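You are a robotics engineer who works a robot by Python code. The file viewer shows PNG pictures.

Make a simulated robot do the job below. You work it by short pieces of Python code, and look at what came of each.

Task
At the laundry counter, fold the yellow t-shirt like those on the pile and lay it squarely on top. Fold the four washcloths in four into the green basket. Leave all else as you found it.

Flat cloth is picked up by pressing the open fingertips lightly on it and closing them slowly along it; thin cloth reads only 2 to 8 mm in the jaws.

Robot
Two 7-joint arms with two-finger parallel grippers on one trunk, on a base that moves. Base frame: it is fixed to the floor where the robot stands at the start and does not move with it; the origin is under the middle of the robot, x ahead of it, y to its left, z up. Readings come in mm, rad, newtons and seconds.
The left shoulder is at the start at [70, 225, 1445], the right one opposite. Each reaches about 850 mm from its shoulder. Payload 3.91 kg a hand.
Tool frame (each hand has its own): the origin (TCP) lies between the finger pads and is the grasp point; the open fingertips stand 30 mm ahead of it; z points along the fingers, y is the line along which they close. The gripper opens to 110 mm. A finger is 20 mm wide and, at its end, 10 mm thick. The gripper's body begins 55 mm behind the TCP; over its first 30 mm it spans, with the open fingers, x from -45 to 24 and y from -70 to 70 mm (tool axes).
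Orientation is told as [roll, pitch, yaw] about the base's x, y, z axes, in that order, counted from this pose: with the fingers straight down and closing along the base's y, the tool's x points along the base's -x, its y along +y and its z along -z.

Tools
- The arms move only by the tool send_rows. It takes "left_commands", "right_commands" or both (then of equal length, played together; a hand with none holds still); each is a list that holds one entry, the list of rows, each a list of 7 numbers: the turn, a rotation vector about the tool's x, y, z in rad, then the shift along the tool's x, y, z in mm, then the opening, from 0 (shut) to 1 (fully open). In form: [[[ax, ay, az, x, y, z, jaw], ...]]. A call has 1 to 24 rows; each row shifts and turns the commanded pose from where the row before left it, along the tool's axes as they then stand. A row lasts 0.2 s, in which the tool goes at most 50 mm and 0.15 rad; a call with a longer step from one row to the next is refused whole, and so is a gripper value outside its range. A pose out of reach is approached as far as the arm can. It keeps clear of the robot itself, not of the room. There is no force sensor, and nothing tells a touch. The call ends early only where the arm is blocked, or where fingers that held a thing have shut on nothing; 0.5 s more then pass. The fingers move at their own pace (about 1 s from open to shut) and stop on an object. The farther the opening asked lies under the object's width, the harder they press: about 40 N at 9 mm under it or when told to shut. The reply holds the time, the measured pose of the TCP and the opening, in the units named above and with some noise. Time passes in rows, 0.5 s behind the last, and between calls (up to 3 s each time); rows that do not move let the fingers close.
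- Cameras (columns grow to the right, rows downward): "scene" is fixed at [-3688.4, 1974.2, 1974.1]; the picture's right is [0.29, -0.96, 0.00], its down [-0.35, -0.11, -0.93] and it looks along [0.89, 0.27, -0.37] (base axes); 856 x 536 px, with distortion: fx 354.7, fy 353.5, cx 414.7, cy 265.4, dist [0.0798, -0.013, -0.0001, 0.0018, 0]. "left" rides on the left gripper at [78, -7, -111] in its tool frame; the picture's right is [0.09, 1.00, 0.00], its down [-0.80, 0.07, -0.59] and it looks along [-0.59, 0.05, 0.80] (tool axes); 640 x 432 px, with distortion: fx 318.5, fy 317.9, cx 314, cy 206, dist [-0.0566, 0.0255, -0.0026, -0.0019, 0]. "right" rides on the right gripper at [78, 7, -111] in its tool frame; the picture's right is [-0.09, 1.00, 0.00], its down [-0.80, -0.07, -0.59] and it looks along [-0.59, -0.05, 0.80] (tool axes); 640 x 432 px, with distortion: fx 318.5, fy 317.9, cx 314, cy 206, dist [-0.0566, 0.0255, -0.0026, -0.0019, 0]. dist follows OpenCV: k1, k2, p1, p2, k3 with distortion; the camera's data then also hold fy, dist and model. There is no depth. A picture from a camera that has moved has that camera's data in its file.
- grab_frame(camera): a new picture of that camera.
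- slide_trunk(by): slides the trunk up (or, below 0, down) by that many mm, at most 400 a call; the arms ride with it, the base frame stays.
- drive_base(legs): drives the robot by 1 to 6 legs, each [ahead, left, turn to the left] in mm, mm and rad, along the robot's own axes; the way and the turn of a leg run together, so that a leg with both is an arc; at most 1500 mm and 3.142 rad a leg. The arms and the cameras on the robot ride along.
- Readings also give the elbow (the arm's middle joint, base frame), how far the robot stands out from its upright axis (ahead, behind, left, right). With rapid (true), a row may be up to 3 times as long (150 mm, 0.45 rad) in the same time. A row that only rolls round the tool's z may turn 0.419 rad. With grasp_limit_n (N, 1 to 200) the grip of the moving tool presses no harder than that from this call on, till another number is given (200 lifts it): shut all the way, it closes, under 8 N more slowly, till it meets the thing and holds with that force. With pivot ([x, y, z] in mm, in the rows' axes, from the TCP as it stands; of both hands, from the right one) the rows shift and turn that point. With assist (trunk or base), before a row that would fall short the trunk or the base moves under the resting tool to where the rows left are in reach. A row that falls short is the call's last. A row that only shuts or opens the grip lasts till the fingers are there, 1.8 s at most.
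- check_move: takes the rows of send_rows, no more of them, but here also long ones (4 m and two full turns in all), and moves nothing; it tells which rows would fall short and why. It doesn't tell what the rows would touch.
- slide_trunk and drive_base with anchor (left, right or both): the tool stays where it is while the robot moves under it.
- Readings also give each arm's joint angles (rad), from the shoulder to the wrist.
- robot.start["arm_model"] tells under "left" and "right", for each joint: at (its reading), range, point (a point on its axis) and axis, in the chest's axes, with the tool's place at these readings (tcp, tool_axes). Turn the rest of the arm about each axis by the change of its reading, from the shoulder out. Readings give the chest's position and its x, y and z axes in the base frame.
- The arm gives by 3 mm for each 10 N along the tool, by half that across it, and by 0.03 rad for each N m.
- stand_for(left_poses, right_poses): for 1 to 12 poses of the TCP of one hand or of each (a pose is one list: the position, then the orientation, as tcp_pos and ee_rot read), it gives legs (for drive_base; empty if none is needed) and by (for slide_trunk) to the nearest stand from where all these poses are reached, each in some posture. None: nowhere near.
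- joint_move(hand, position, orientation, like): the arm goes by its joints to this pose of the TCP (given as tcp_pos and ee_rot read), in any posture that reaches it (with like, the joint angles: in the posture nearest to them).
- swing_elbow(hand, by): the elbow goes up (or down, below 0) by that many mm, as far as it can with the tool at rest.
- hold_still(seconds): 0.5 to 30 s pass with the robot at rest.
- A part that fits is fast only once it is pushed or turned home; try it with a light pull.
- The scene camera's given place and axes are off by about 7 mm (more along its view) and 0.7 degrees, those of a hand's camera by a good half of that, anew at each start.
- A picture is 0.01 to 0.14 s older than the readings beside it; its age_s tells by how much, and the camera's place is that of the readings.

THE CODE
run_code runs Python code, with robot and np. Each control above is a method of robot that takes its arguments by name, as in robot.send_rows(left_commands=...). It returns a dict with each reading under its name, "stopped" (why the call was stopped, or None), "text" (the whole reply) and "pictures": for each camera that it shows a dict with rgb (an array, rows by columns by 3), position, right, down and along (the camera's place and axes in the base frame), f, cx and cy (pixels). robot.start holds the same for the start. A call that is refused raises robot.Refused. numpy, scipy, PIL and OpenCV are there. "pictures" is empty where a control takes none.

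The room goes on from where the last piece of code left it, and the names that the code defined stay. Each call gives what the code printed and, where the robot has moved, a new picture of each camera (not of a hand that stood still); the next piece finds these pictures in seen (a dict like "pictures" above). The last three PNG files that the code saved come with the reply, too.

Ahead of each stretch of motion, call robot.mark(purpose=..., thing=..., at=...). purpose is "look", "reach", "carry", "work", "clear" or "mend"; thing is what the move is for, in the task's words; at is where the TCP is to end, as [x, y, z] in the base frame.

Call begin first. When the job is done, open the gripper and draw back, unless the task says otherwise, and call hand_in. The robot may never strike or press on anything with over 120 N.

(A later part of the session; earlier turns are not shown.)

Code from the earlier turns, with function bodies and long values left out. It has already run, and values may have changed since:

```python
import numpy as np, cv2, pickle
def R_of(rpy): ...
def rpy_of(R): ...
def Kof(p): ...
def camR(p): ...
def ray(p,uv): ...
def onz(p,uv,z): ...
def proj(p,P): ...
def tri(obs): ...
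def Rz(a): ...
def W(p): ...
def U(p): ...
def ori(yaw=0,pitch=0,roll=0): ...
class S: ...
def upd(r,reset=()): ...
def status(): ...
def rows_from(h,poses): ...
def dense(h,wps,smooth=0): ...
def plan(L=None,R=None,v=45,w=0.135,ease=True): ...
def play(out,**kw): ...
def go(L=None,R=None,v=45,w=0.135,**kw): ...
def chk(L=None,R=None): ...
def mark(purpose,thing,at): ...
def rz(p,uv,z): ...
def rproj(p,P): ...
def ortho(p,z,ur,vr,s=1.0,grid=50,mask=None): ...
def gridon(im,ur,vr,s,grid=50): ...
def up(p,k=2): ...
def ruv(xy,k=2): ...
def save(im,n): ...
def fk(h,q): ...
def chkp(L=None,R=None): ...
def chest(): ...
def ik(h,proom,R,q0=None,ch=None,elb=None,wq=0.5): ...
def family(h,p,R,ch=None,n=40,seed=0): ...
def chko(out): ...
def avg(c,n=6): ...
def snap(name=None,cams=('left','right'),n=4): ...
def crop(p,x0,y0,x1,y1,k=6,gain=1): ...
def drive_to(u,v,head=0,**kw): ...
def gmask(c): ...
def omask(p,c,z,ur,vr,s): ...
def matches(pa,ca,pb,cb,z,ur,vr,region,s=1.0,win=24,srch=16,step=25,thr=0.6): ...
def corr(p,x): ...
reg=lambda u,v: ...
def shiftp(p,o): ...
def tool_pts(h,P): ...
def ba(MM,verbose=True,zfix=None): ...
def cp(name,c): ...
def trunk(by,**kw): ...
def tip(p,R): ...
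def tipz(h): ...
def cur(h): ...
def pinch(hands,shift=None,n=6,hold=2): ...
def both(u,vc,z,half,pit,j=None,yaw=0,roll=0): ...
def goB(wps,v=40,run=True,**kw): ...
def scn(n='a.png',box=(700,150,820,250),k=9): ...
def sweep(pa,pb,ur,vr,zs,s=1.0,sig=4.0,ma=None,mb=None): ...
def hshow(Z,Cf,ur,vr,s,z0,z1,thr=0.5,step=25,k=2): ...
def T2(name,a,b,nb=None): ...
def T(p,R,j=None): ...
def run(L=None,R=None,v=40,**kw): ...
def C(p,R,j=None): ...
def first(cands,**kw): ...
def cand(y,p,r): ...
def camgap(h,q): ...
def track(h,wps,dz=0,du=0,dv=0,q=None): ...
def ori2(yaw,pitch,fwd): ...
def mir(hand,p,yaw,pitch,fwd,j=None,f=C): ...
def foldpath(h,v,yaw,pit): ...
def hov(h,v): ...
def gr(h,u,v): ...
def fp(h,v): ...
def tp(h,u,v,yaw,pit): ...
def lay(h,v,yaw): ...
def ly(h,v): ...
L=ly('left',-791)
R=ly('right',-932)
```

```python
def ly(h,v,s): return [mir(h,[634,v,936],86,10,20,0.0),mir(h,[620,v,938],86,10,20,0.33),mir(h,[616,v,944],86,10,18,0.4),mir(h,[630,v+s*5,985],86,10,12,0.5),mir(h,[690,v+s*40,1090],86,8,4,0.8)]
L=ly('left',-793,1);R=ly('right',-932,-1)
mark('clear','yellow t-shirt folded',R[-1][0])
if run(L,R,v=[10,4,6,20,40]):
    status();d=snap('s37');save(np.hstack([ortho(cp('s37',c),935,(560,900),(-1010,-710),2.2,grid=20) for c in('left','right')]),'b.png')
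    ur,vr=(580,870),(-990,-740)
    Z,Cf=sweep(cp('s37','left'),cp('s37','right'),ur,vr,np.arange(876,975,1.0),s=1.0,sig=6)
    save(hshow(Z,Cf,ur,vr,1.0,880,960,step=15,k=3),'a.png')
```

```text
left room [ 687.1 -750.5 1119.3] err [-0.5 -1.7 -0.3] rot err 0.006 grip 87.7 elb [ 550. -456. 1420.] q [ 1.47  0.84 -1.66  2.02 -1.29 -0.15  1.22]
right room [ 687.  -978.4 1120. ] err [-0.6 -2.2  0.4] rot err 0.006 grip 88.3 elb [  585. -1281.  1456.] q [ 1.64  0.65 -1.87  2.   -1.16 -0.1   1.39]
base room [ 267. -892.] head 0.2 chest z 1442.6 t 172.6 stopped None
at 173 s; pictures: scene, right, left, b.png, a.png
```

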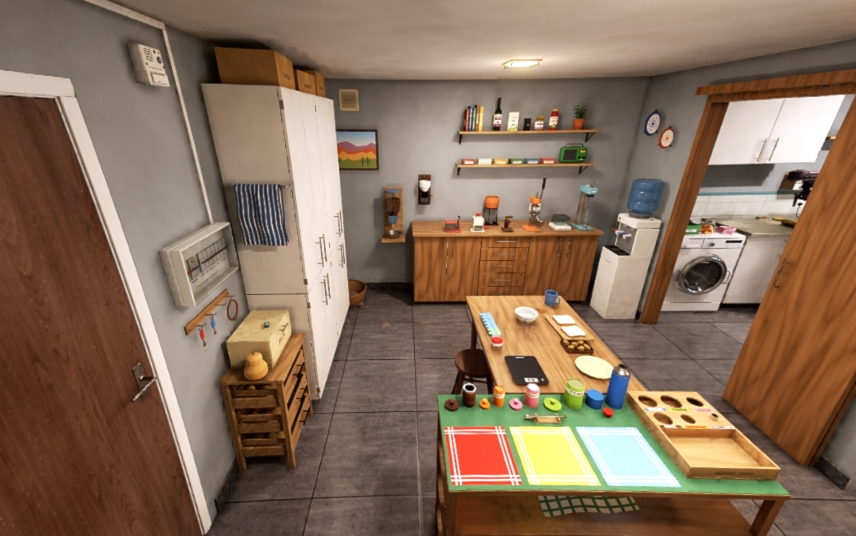

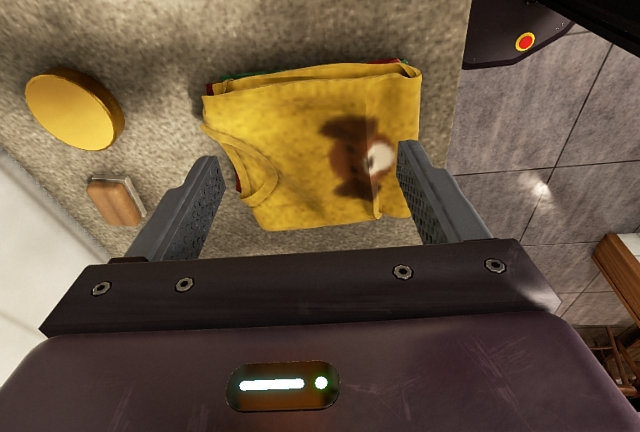

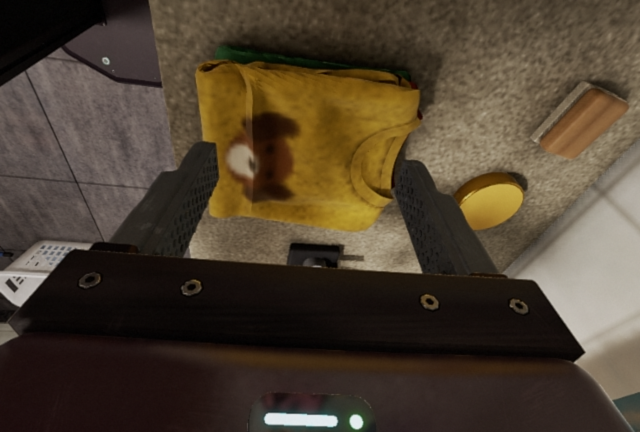

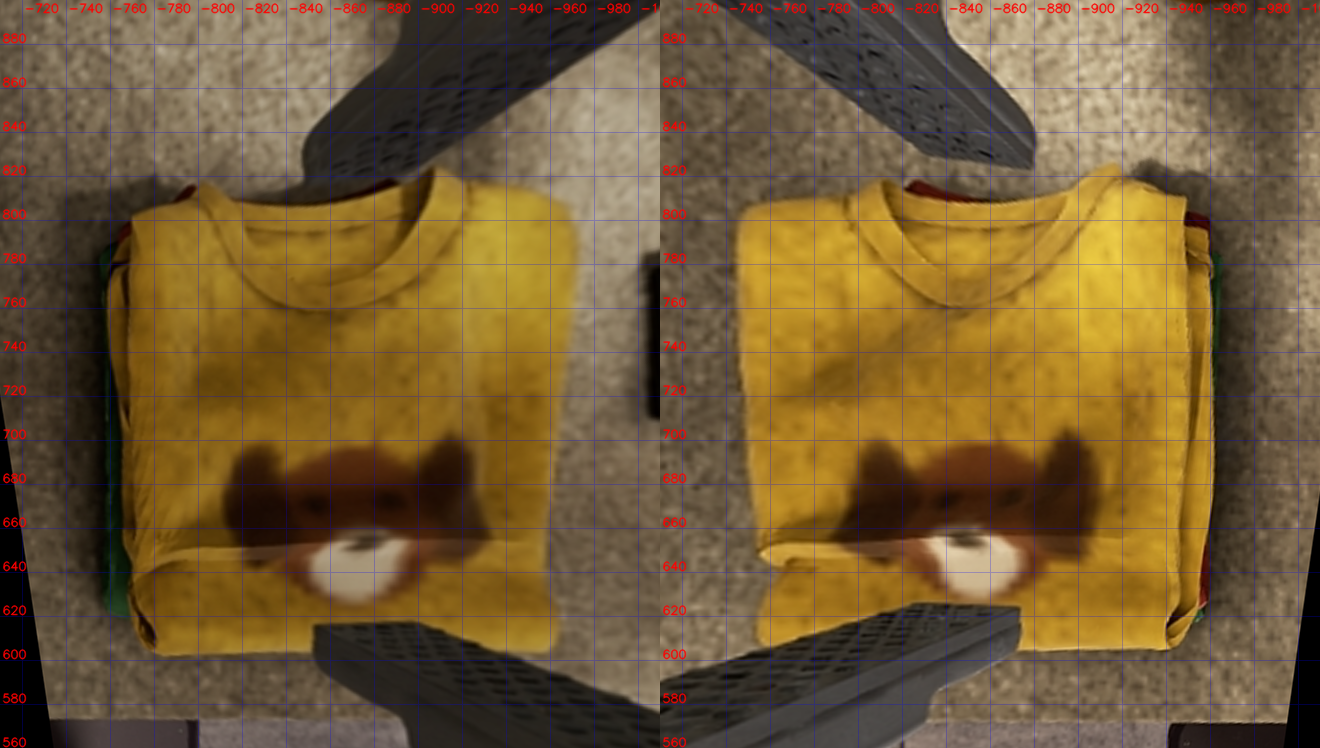

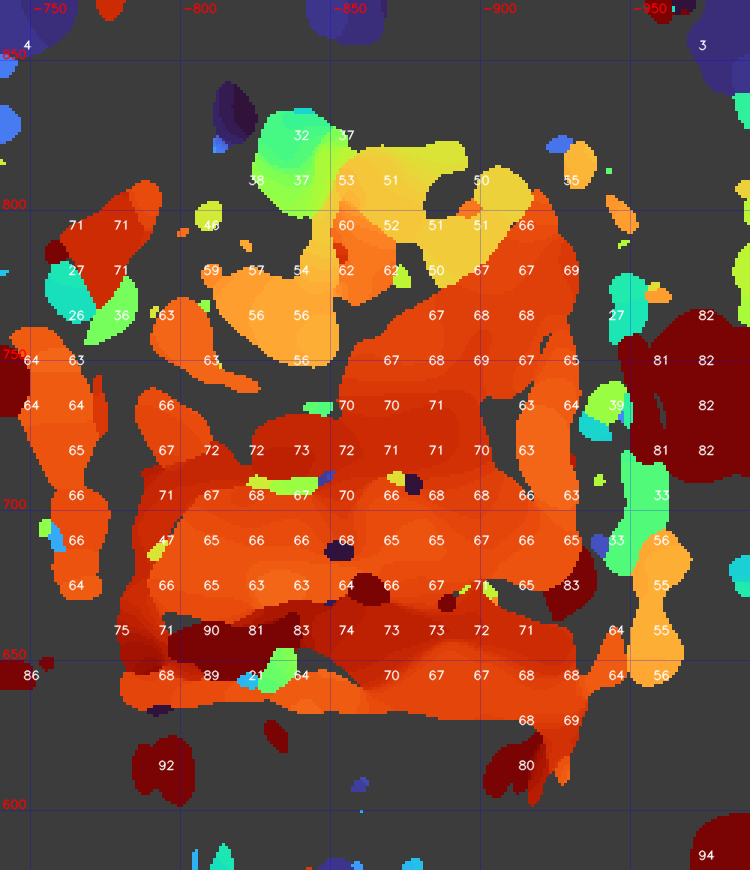

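```python
d=S.pics['s37']
save(np.vstack([crop(d['left'],380,380,940,800,4,1.5),crop(d['right'],380,380,940,800,4,1.2)]),'a.png')
ur,vr=(600,720),(-960,-760)
Z,Cf=sweep(cp('s37','left'),cp('s37','right'),ur,vr,np.arange(925,975,0.5),s=2.0,sig=3)
save(np.vstack([hshow(Z,Cf,ur,vr,2.0,920,970,step=8,k=3),ortho(cp('s37','left'),950,ur,vr,6,grid=10),ortho(cp('s37','right'),950,ur,vr,6,grid=10)])[::1],'b.png')
```

```text
at 173 s; pictures: a.png
```

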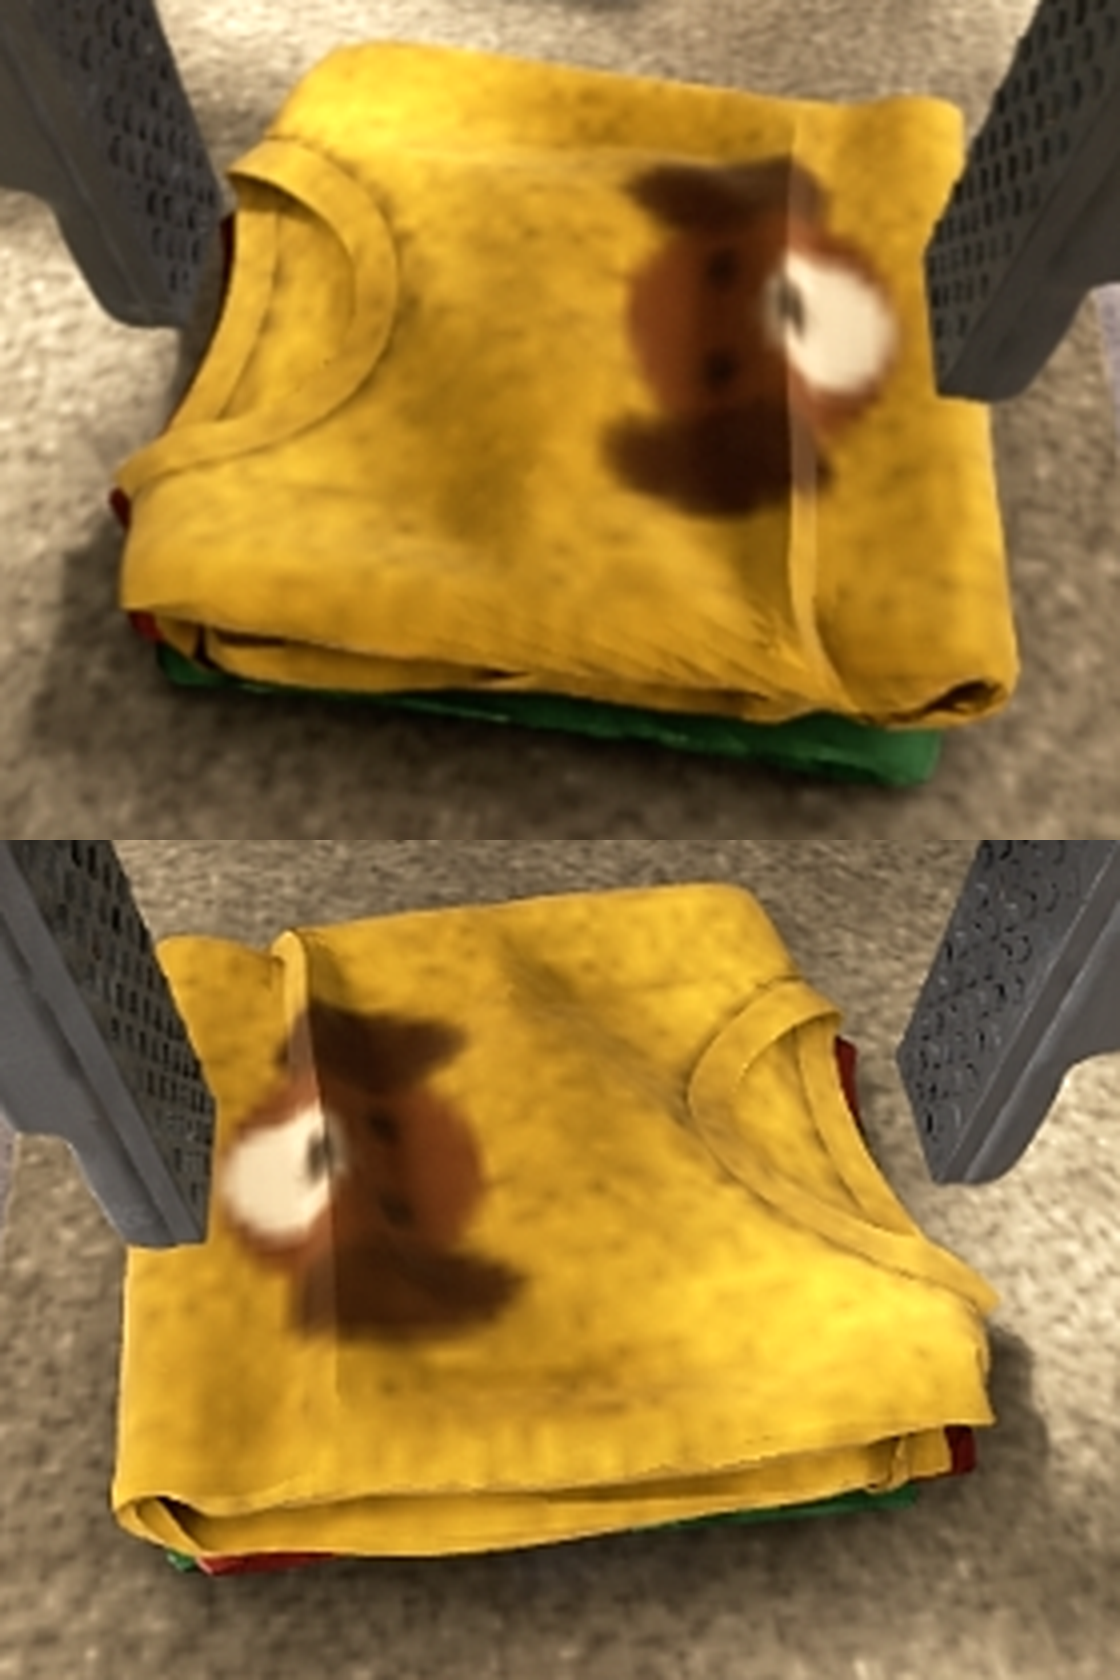

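```python
h='left'
L=[mir(h,[690,-800,985],86,6,2,0.12,T),mir(h,[680,-803,946],86,3,0,0.1,T),mir(h,[628,-803,943],86,3,0,0.1,T),mir(h,[620,-800,975],86,5,0,0.2,T),mir(h,[685,-752,1090],86,8,4,0.8)]
mark('work','yellow t-shirt',L[2][0])
if run(L,None,v=[40,18,12,20,40]):
    status();d=snap('s38');save(np.vstack([crop(d['left'],380,380,940,800,4,1.5),crop(d['right'],380,380,940,800,4,1.2)]),'a.png')
    ur,vr=(580,870),(-990,-740)
    Z,Cf=sweep(cp('s38','left'),cp('s38','right'),ur,vr,np.arange(876,975,1.0),s=1.0,sig=5)
    save(np.hstack([hshow(Z,Cf,ur,vr,1.0,880,960,step=15,k=3),ortho(cp('s38','right'),945,ur,vr,3,grid=20)]),'b.png')
```

```text
left room [ 682.  -749.8 1118.9] err [-0.7 -1.9 -0.7] rot err 0.003 grip 88.3 elb [ 547. -453. 1423.] q [ 1.48  0.86 -1.69  2.05 -1.27 -0.16  1.23]
right room [ 687.6 -978.6 1120.1] err [-0.1 -2.4  0.5] rot err 0.006 grip 88.3 elb [  586. -1282.  1456.] q [ 1.64  0.65 -1.87  1.99 -1.16 -0.1   1.39]
base room [ 267. -892.] head 0.2 chest z 1444.1 t 176.6 stopped None
at 177 s; pictures: scene, left, a.png, b.png
```

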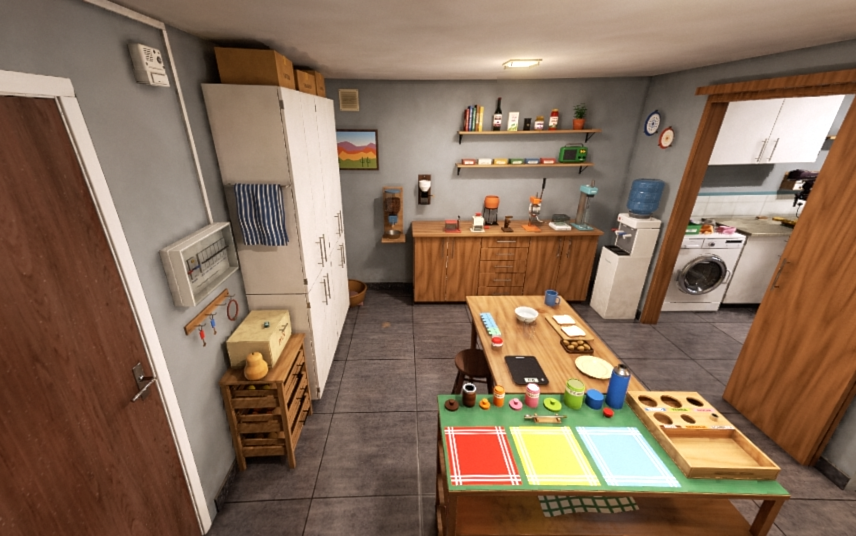

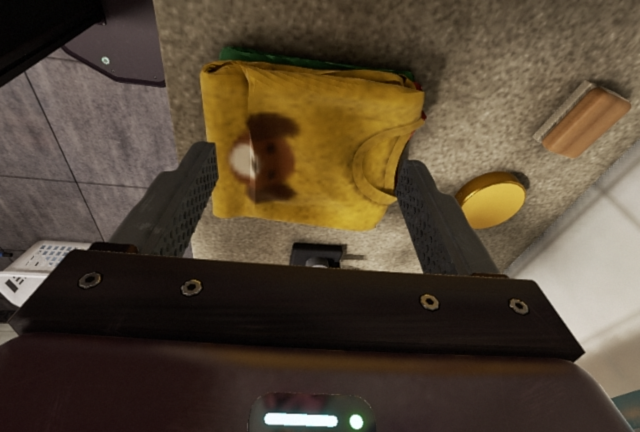

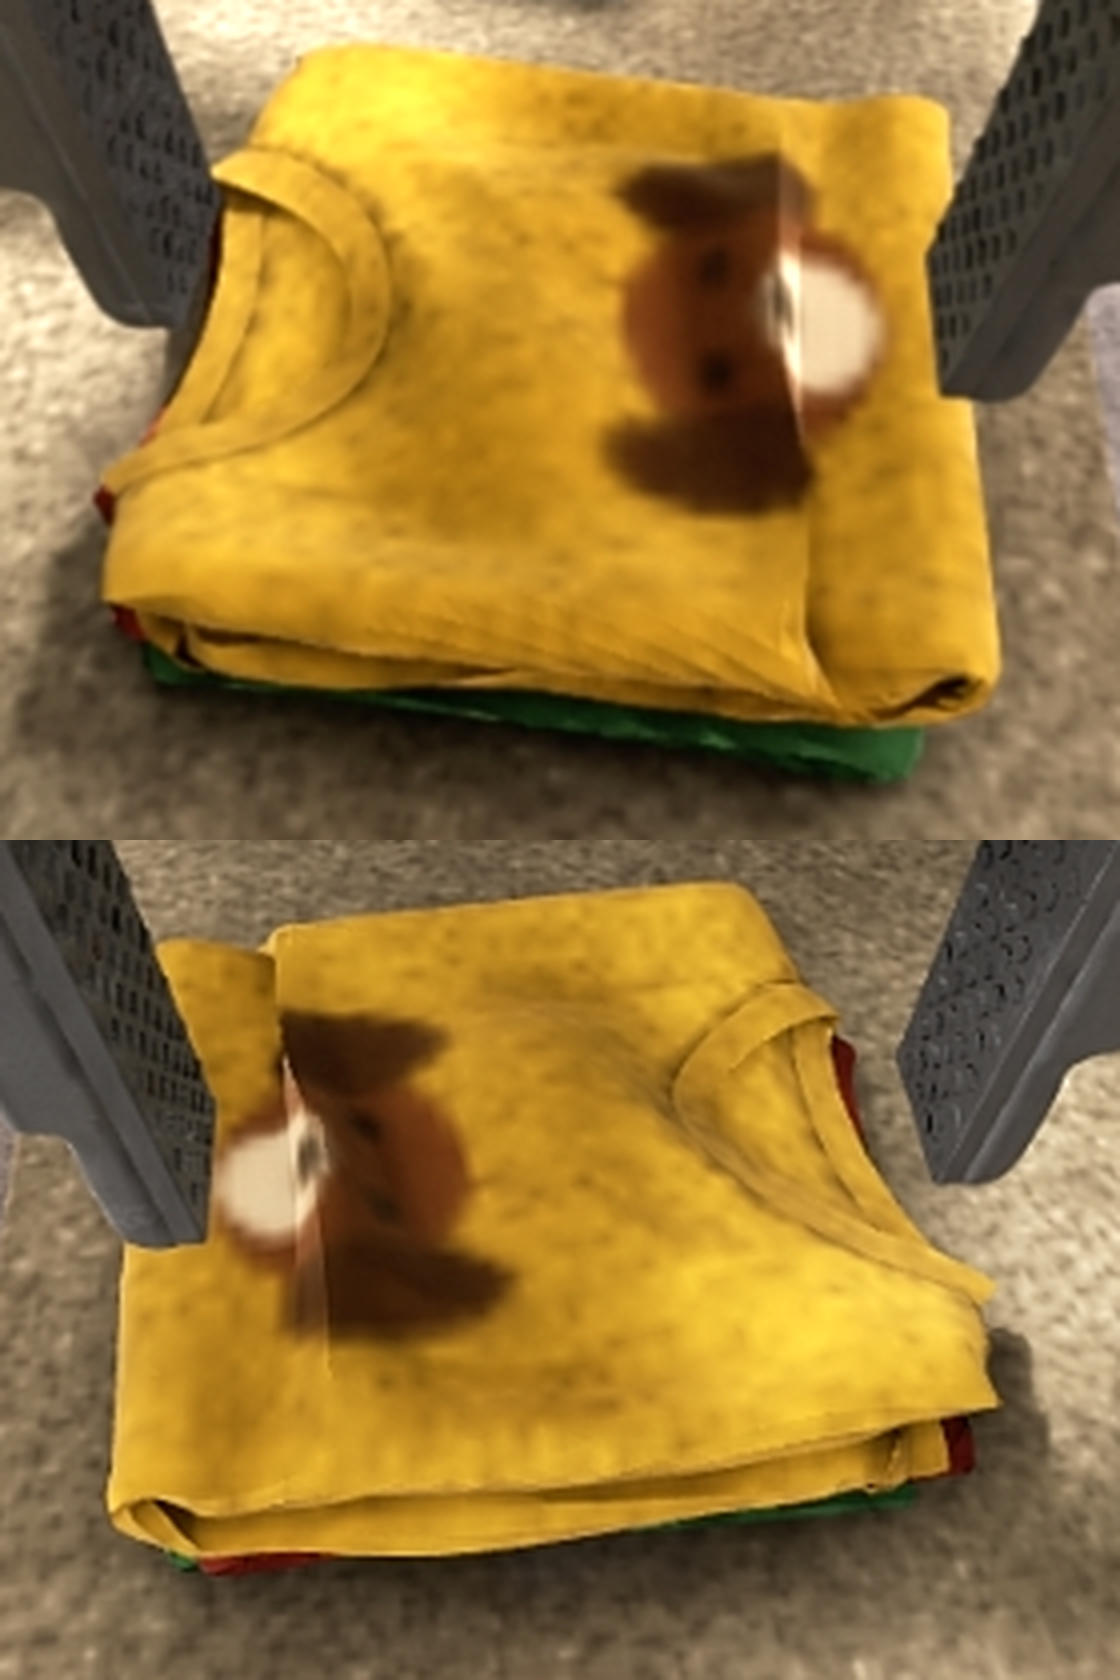

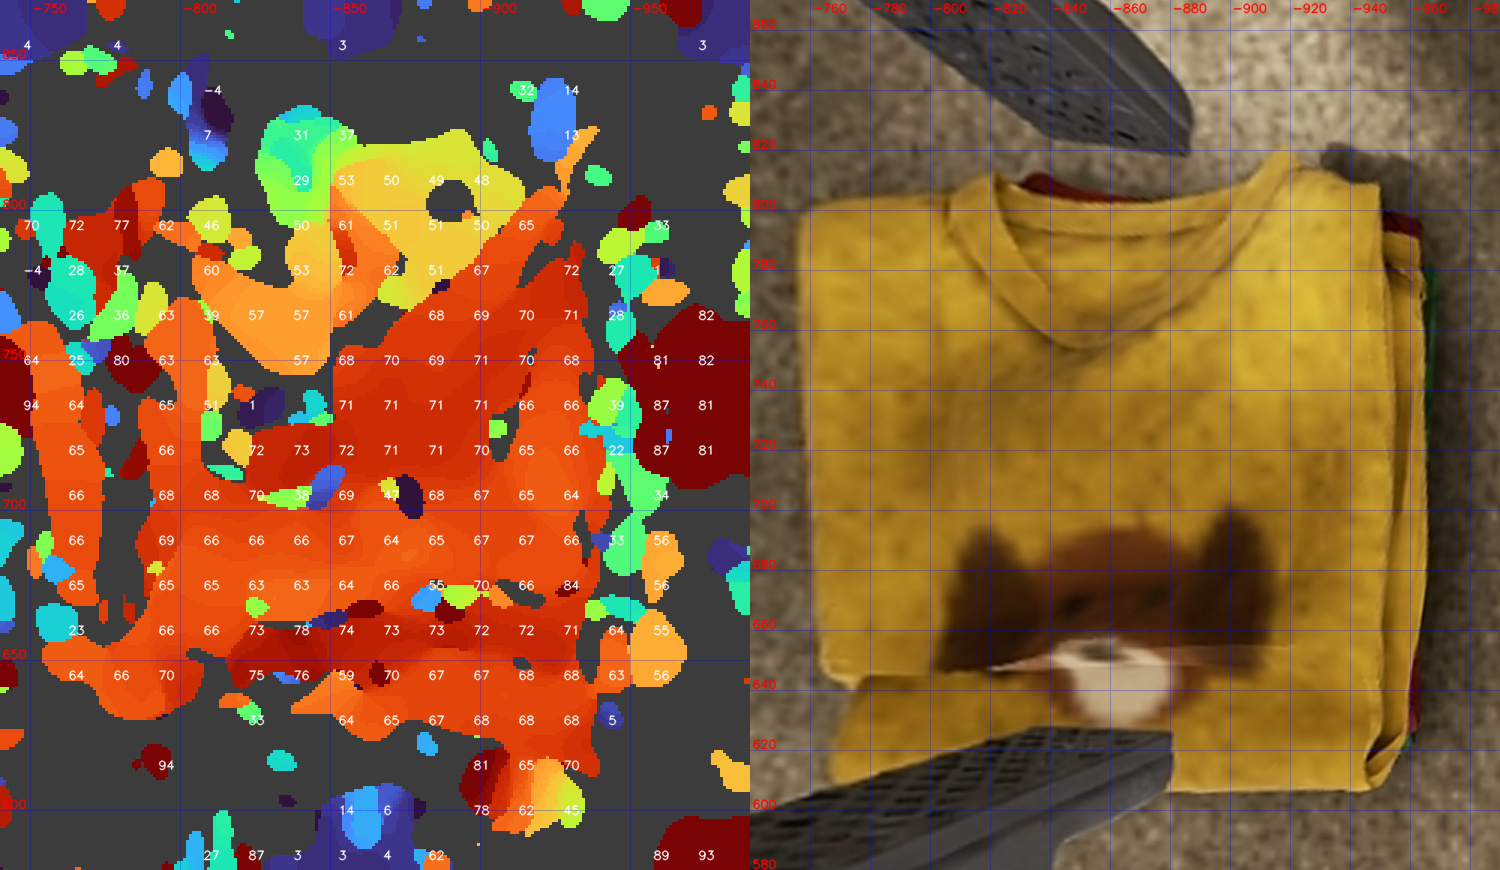

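```python
ur,vr=(540,1140),(-280,400)
save(np.hstack([ortho(cp(n,'left'),855,ur,vr,1.1) for n in('s1','start')]),'a.png')
save(np.hstack([ortho(cp(n,'left'),855,ur,vr,1.1) for n in('s5','s2')]),'b.png')
```

```text
at 177 s; pictures: a.png, b.png
```

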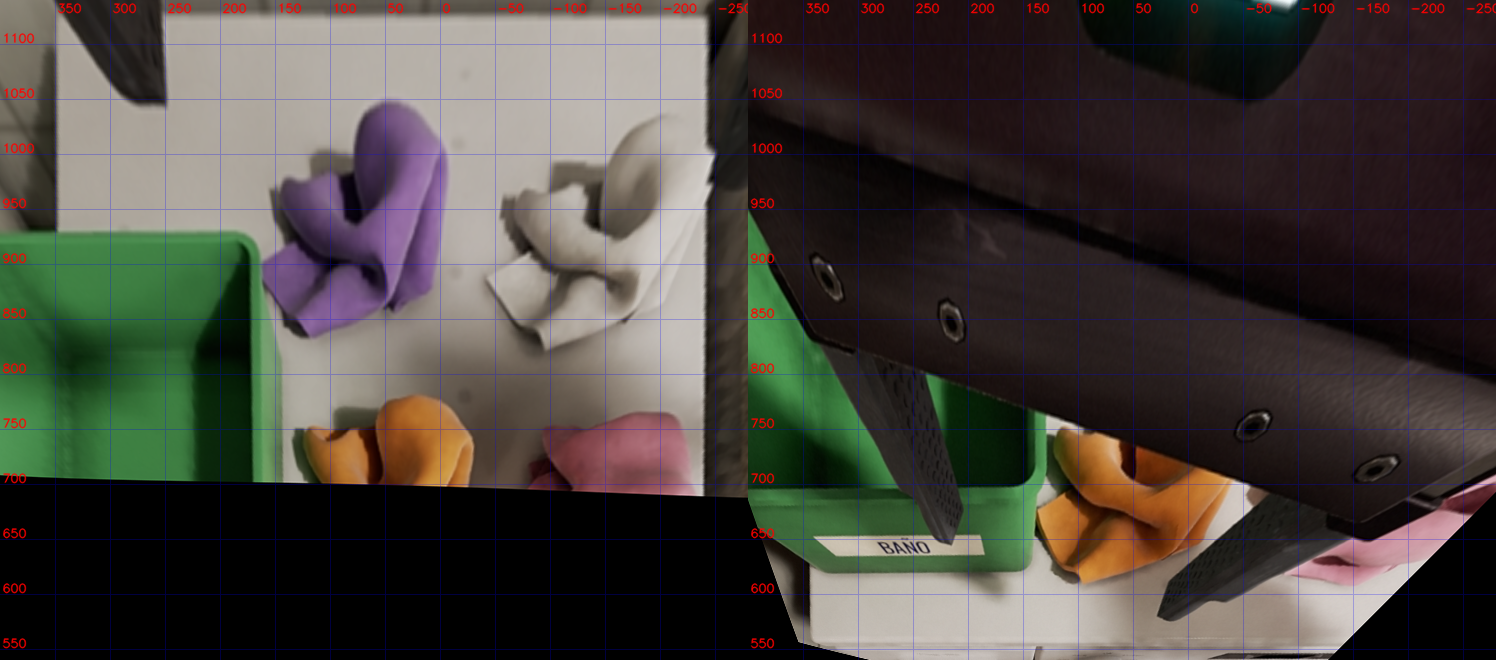

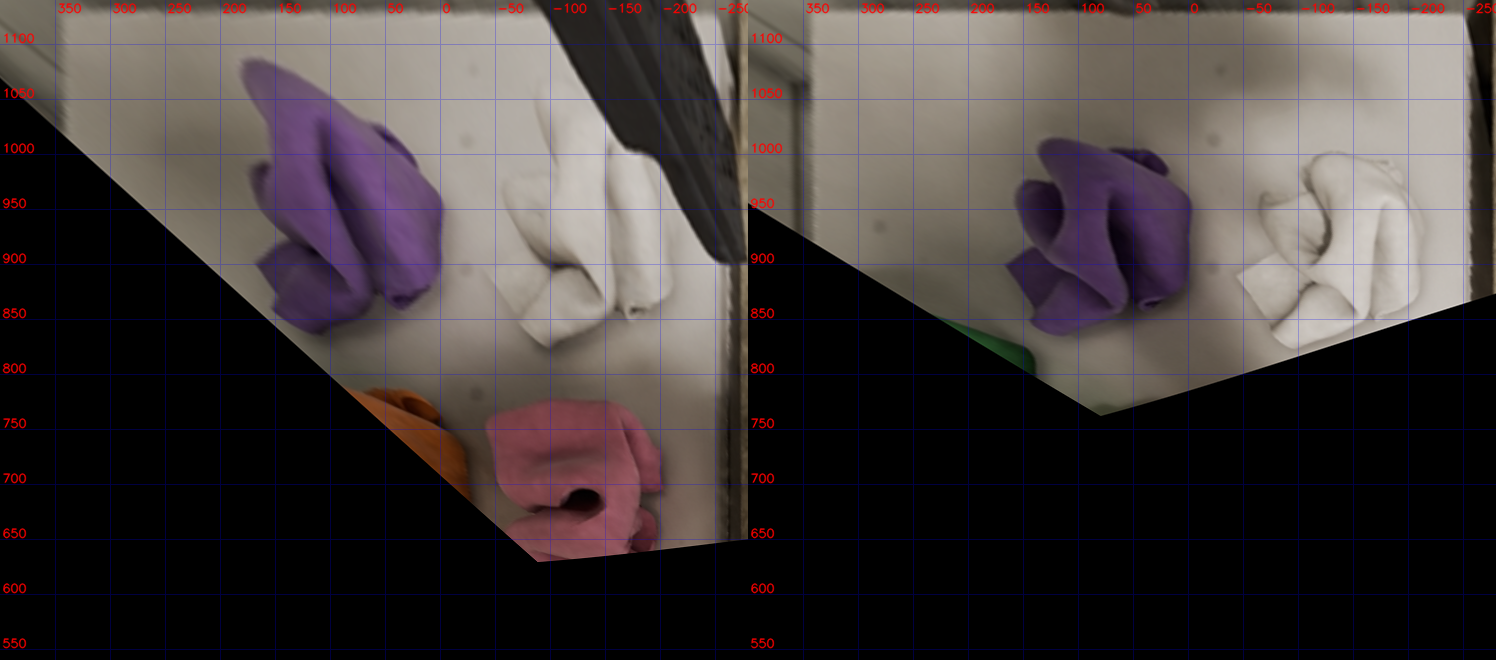

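```python
mark('reach','washcloths',[720,20,1100])
drive_to(263,-370);status()
L=[mir('left',[735,20,1060],86,8,4,0.85)];R=[mir('right',[735,-290,1060],86,8,4,0.85)]
if run(L,R,v=45):
    status();d=snap('w1');save(up(d['left']),'a.png');save(up(d['right']),'b.png')
```

```text
left room [ 681.9 -230.5 1119.6] err [0. 0. 0.] rot err 0.0 grip 88.3 elb [ 550.   70. 1423.] q [ 1.48  0.86 -1.69  2.05 -1.27 -0.16  1.23]
right room [ 686.  -459.4 1120.1] err [0. 0. 0.] rot err 0.0 grip 88.3 elb [ 582. -760. 1456.] q [ 1.64  0.65 -1.87  1.99 -1.16 -0.1   1.39]
base room [ 265. -368.] head -0.6 chest z 1444.1 t 180.1 stopped None
left room [ 732.8   24.9 1090. ] err [0.2 0.7 0.4] rot err 0.005 grip 94.3 elb [ 443.  139. 1431.] q [ 1.5   1.28 -1.78  1.65 -1.18  0.06  0.44]
right room [ 732.8 -292.2 1090.4] err [0.2 2.  0.8] rot err 0.007 grip 94.3 elb [ 633. -597. 1429.] q [ 1.54  0.07 -1.83  1.44 -1.15 -0.05  1.43]
base room [ 265. -367.] head -0.6 chest z 1441.8 t 182.9 stopped None
at 183 s; pictures: scene, right, left, a.png, b.png
```

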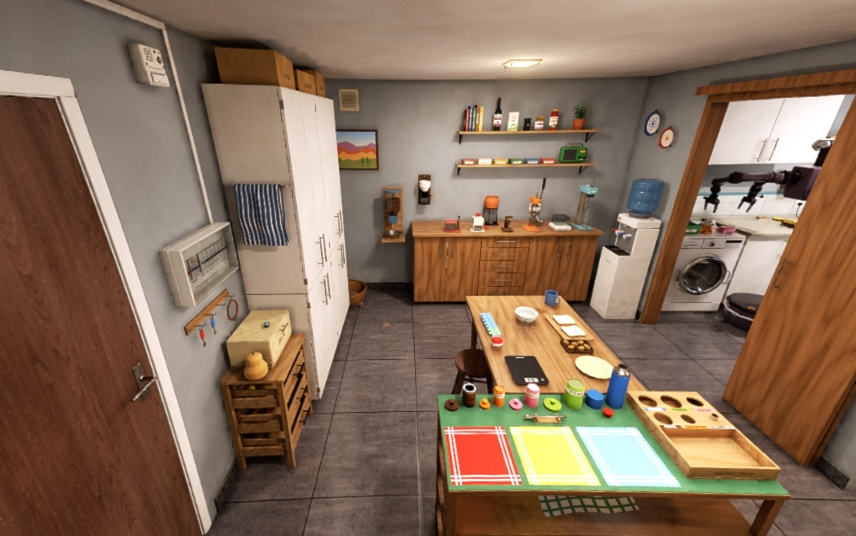

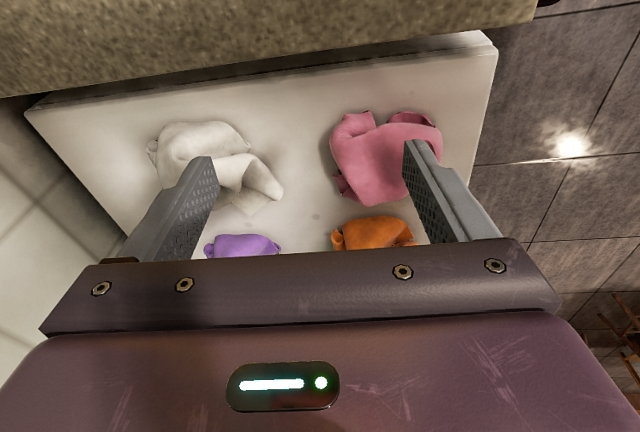

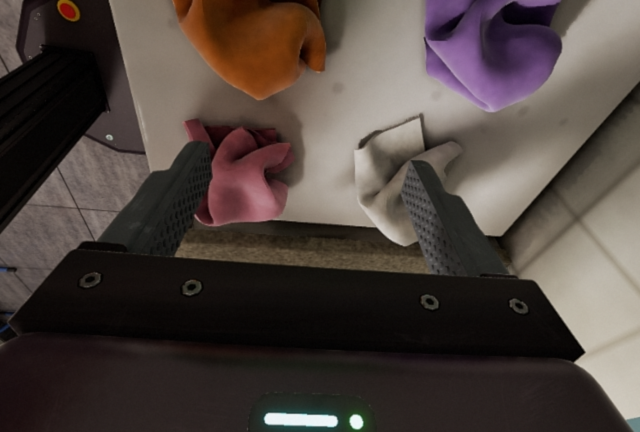

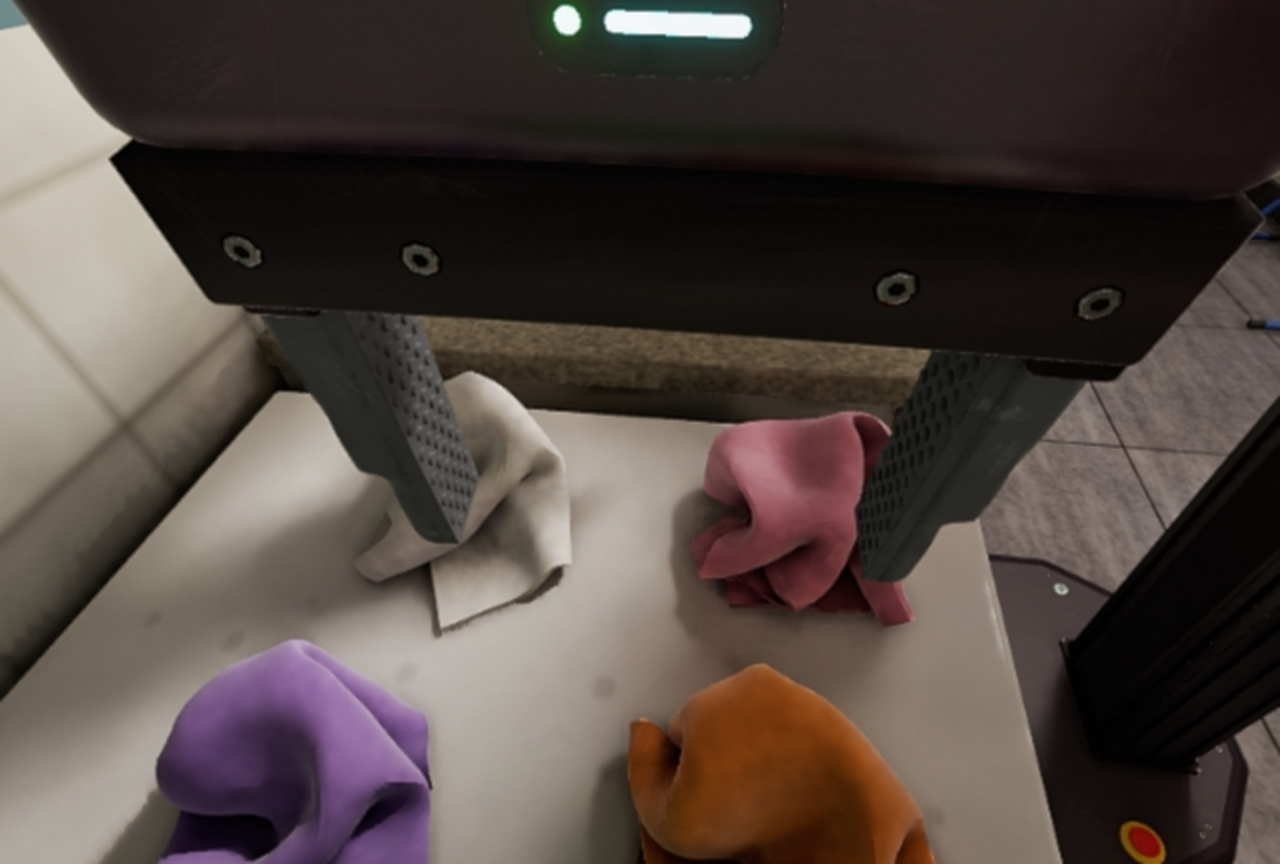

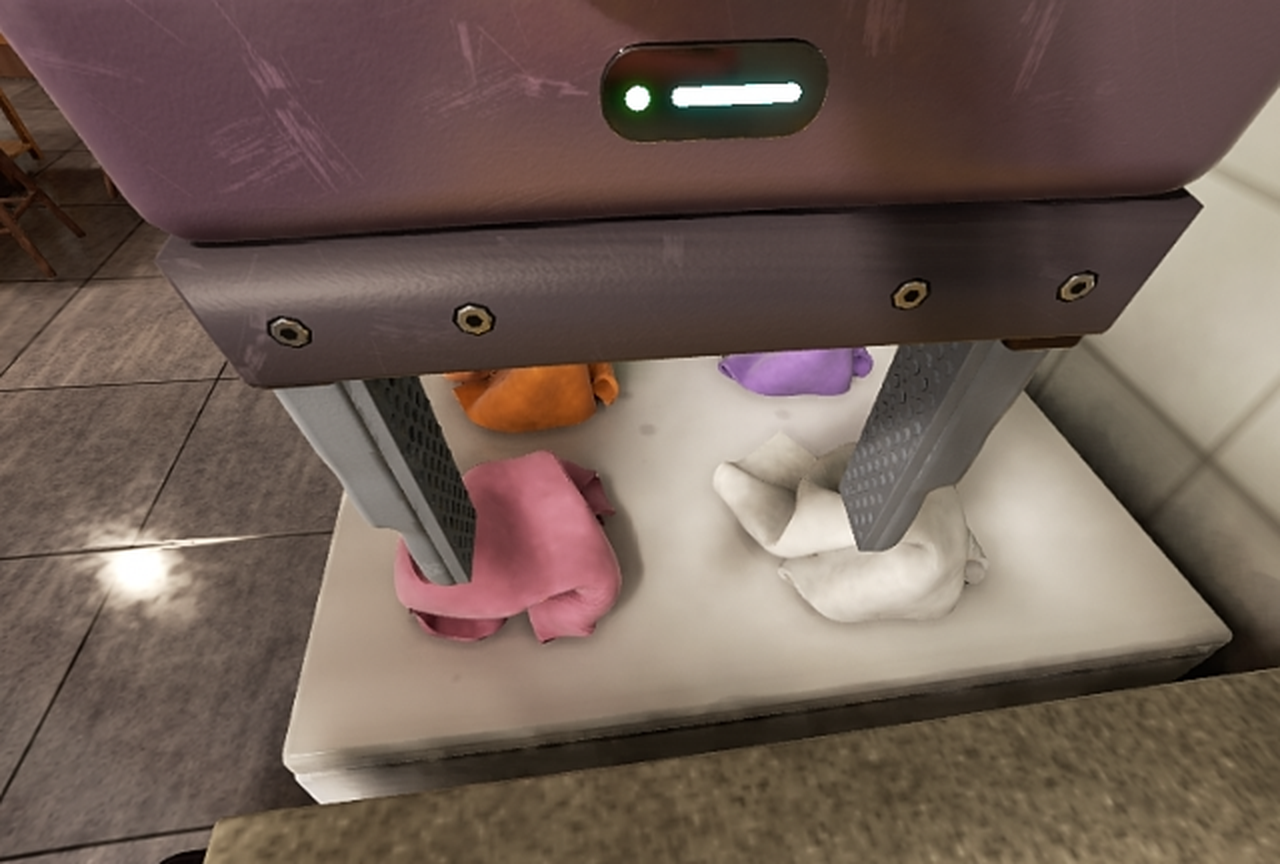

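```python
d=S.pics['w1']
save(np.hstack([crop(d['left'],660,380,960,660,5,1.7),crop(d['left'],330,360,630,660,5,1.5)[:700]]),'a.png')
ur,vr=(570,1020),(-240,10)
save(np.hstack([ortho(cp('w1',c),854,ur,vr,2.2,grid=20) for c in('left','right')]+[ortho(cp('start','left'),854,ur,vr,2.2,grid=20)]),'b.png')
print(T2('w1',(440,633),(780,432)),T2('w1',(604,686),(647,430)),T2('w1',(407,672),(783,415)))
```

```text
(array([884.6, -45.5, 856.8]), 1.6) (array([783.2, -29.3, 853.7]), 0.9) (array([895.8, -21.6, 852.6]), 1.4)
at 183 s; pictures: a.png, b.png
```

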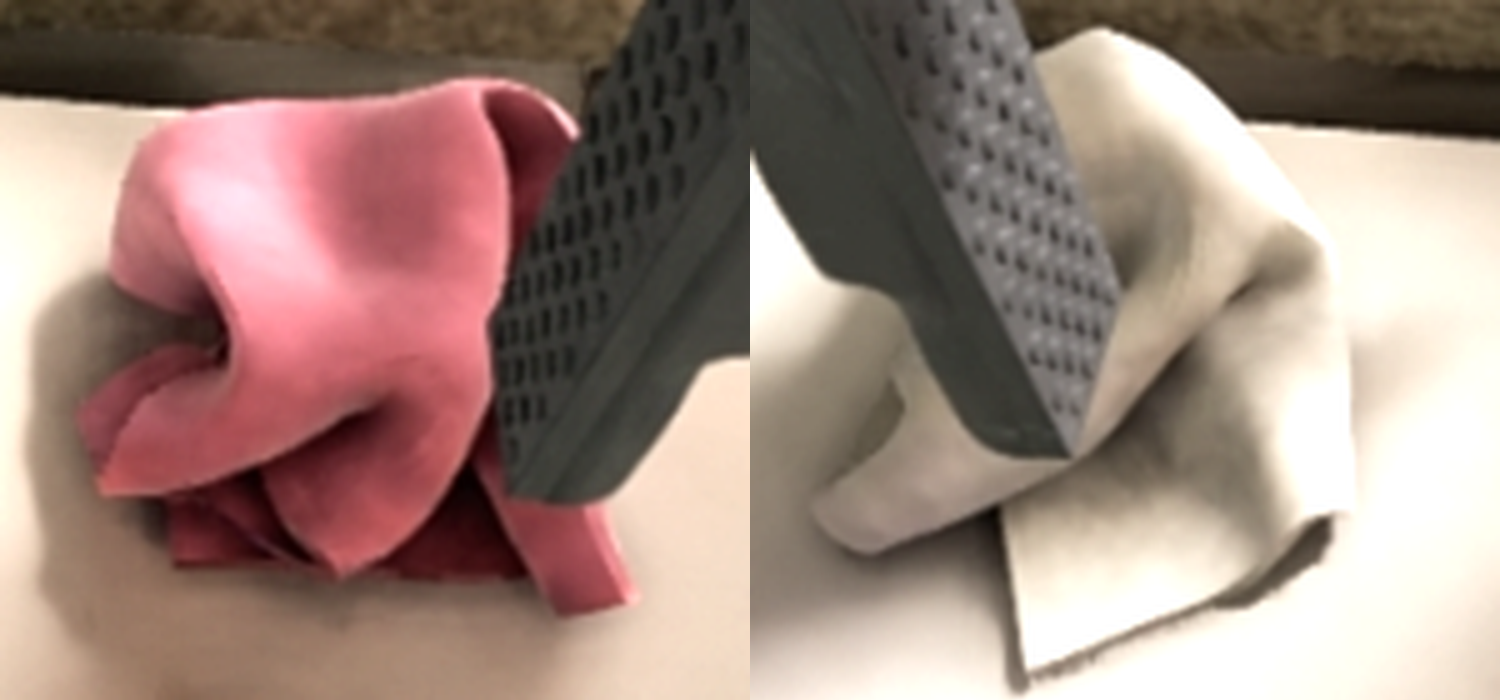

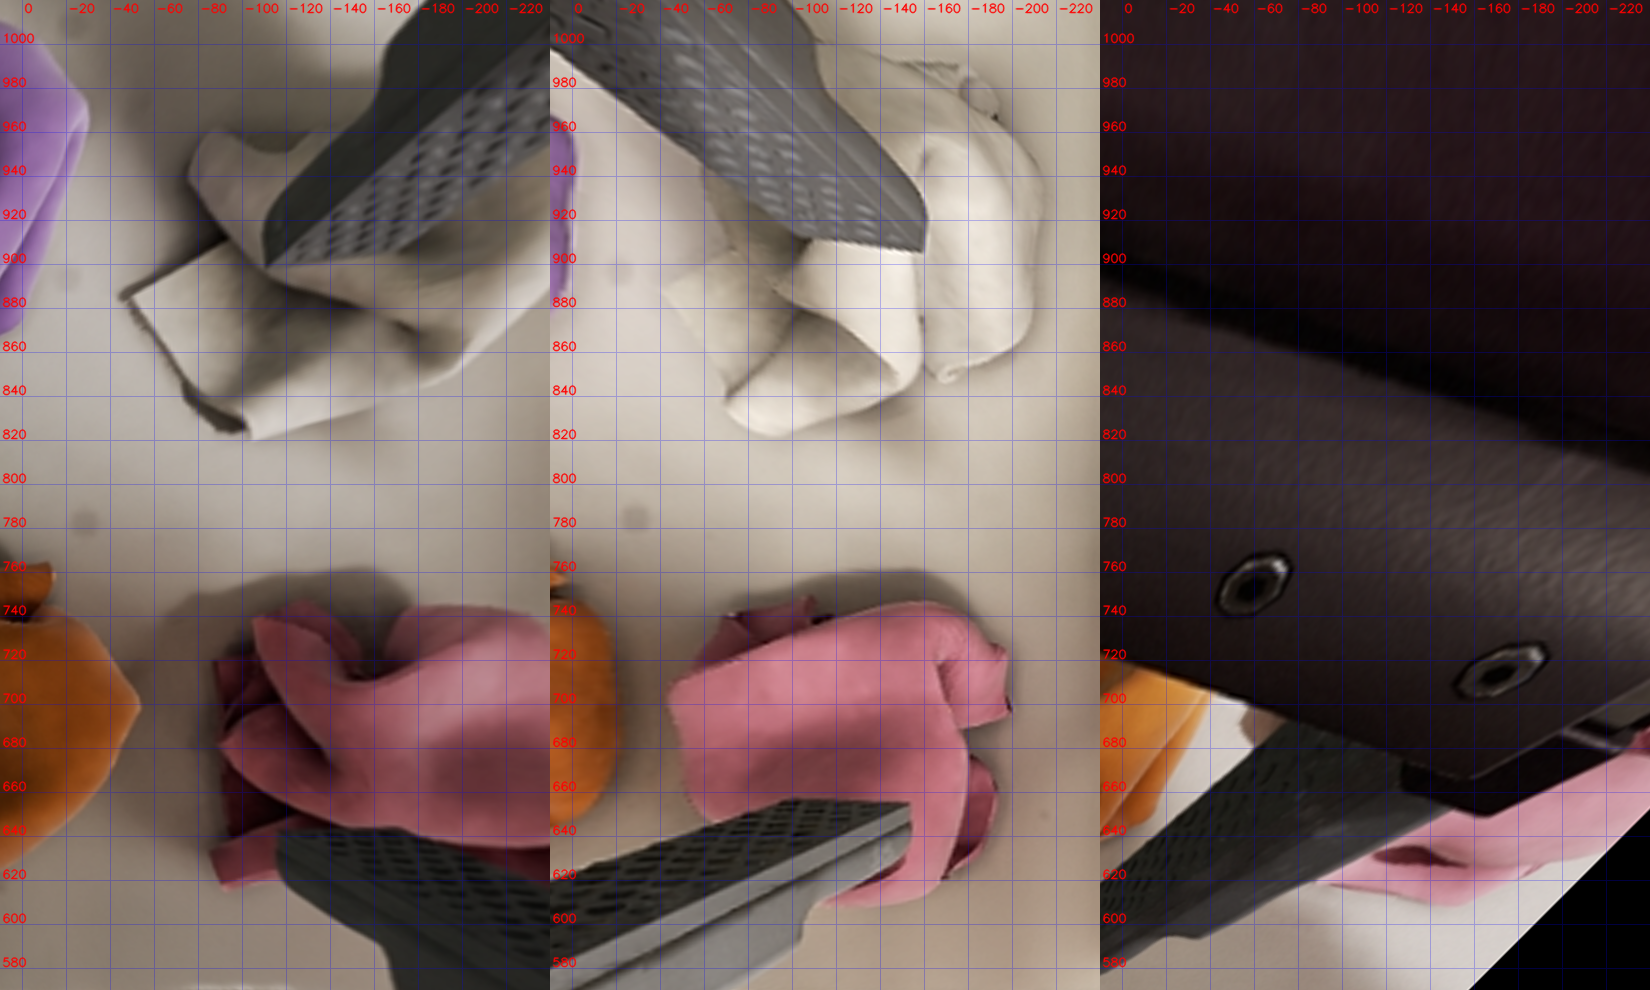

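```python
ZW=853.
def cornerR(h,bis,pitch,tilt=3,flip=False):
    "hand closing along the room direction bis (deg, from the corner into the cloth); the outer finger a little lower"
    best=None
    for yaw,s in((bis+90,1),(bis-90,-1)):
        yaw=(yaw+180)%360-180
        pref=(-60 if h=='left' else 60)
        k=abs((yaw-pref+180)%360-180)
        if best is None or (k<best[0])!=flip: best=(k,yaw,s)
    k,yaw,s=best
    # s=1: the cloth lies to the hand's right, so the left finger is the outer one: fingers lean right
    return ori(yaw,pitch,-s*tilt),yaw
def dirv(a): return np.array([np.cos(np.radians(a)),np.sin(np.radians(a)),0])
A=np.array([885,-46,0.]);bis=-104
Ra,yaw=cornerR('left',bis,15);print(yaw)
g=A+dirv(bis)*18
Lw=[T([g[0]-15,g[1]+5,935],Ra,0.38),T([g[0],g[1],875],Ra,0.38),T([g[0],g[1],ZW],Ra)]
Lup=[C([865,-95,960],ori(-25,15)),C([790,-170,1150],ori(-55,20)),C([700,-380,1300],ori2(-80,25,15))]
Rw=[mir('right',[720,-450,1060],86,8,4,0.7),mir('right',[700,-560,1060],86,20,4,0.7),mir('right',[700,-580,1060],86,25,4,0.7)]
Rup=[mir('right',[700,-600,1060],86,30,4,0.7),mir('right',[700,-630,1060],86,38,4,0.7),mir('right',[700,-650,1060],86,45,4,0.7)]
print(chko(plan(Lw+Lup,Rw+Rup,v=45)))
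track('left',Lw+Lup);track('right',Rw+Rup)
```

```text
-14
every row is in reach
   left [868. -57. 967.] [ 1.1   0.72 -1.5   1.01 -0.91 -0.11  1.53] err 0.0 elb [ 277.  408. -106.] cam 173
   left [883. -62. 907.] [ 1.04  0.51 -1.56  0.65 -0.8   0.01  1.43] err 0.0 elb [ 299.  354. -135.] cam 173
   left [883. -62. 885.] [ 1.02  0.43 -1.59  0.49 -0.76  0.07  1.4 ] err 0.0 elb [ 304.  330. -147.] cam 173
   left [858. -92. 989.] [ 1.16  0.75 -1.56  1.17 -0.94 -0.15  1.49] err 0.0 elb [279. 413. -92.] cam 172
   left [ 784. -162. 1178.] [ 1.42  1.   -1.41  1.78 -1.27 -0.01  1.38] err 0.0 elb [242. 465. -23.] cam 170
   left [ 691. -368. 1326.] [ 1.68  0.62 -1.27  2.13 -1.38 -0.04  1.66] err 0.0 elb [317. 383.  36.] cam 166
   right [ 718. -454. 1090.] [ 1.59  0.58 -1.9   1.81 -1.09 -0.08  1.26] err 0.0 elb [ 325. -376.   -0.] cam 172
   right [ 697. -570. 1088.] [ 1.58  1.1  -1.95  1.95 -0.9   0.04  0.86] err 0.0 elb [ 217. -485.   -5.] cam 174
   right [ 697. -593. 1087.] [ 1.56  1.19 -1.96  1.93 -0.84  0.14  0.75] err 0.0 elb [ 192. -498.   -8.] cam 176
   right [ 697. -615. 1086.] [ 1.55  1.27 -1.97  1.88 -0.79  0.25  0.65] err 0.0 elb [ 172. -507.  -10.] cam 178
   right [ 697. -648. 1083.] [ 1.51  1.33 -1.99  1.77 -0.73  0.46  0.52] err 0.0 elb [ 152. -513.  -13.] cam 181
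   right [ 697. -671. 1081.] [ 1.48  1.35 -2.    1.67 -0.67  0.64  0.45] err 0.0 elb [ 147. -515.  -16.] cam 183
at 183 s; pictures: scene
```

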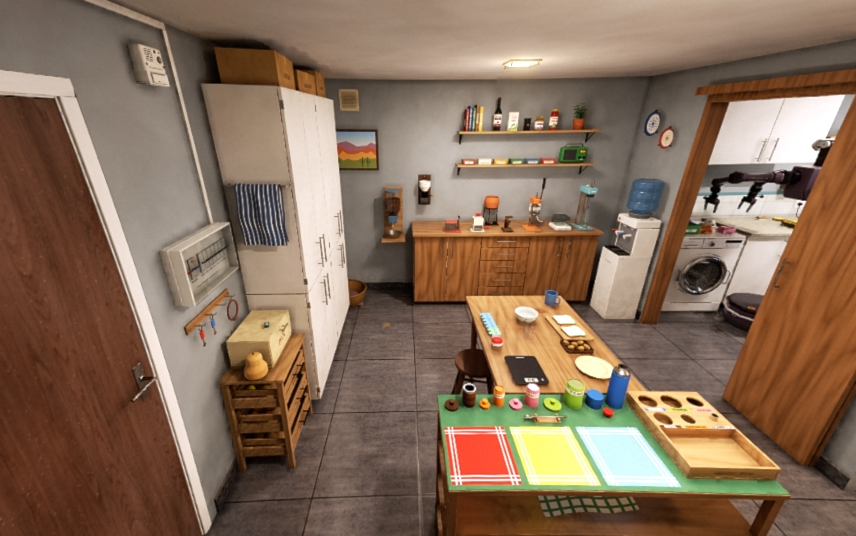

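```python
mark('reach','white washcloth corner',Lw[-1][0])
if run(Lw,None,v=[45,25,8]):
    status();print(round(tipz('left'),1));d=snap('w2',n=1);save(crop(d['left'],300,360,1100,860,3),'a.png')
```

```text
left room [883.4 -62.5 884.5] err [ 0.5 -0.1 -0. ] rot err 0.004 grip 42.2 elb [ 574.  -28. 1299.] q [ 1.02  0.46 -1.63  0.56 -0.74  0.08  1.45]
right room [ 732.9 -293.  1089.9] err [0.3 1.2 0.3] rot err 0.007 grip 94.3 elb [ 634. -596. 1431.] q [ 1.54  0.07 -1.84  1.44 -1.15 -0.05  1.43]
base room [ 265. -367.] head -0.6 chest z 1445.1 t 187.2 stopped None
853.0
at 187 s; pictures: scene, left, a.png
```

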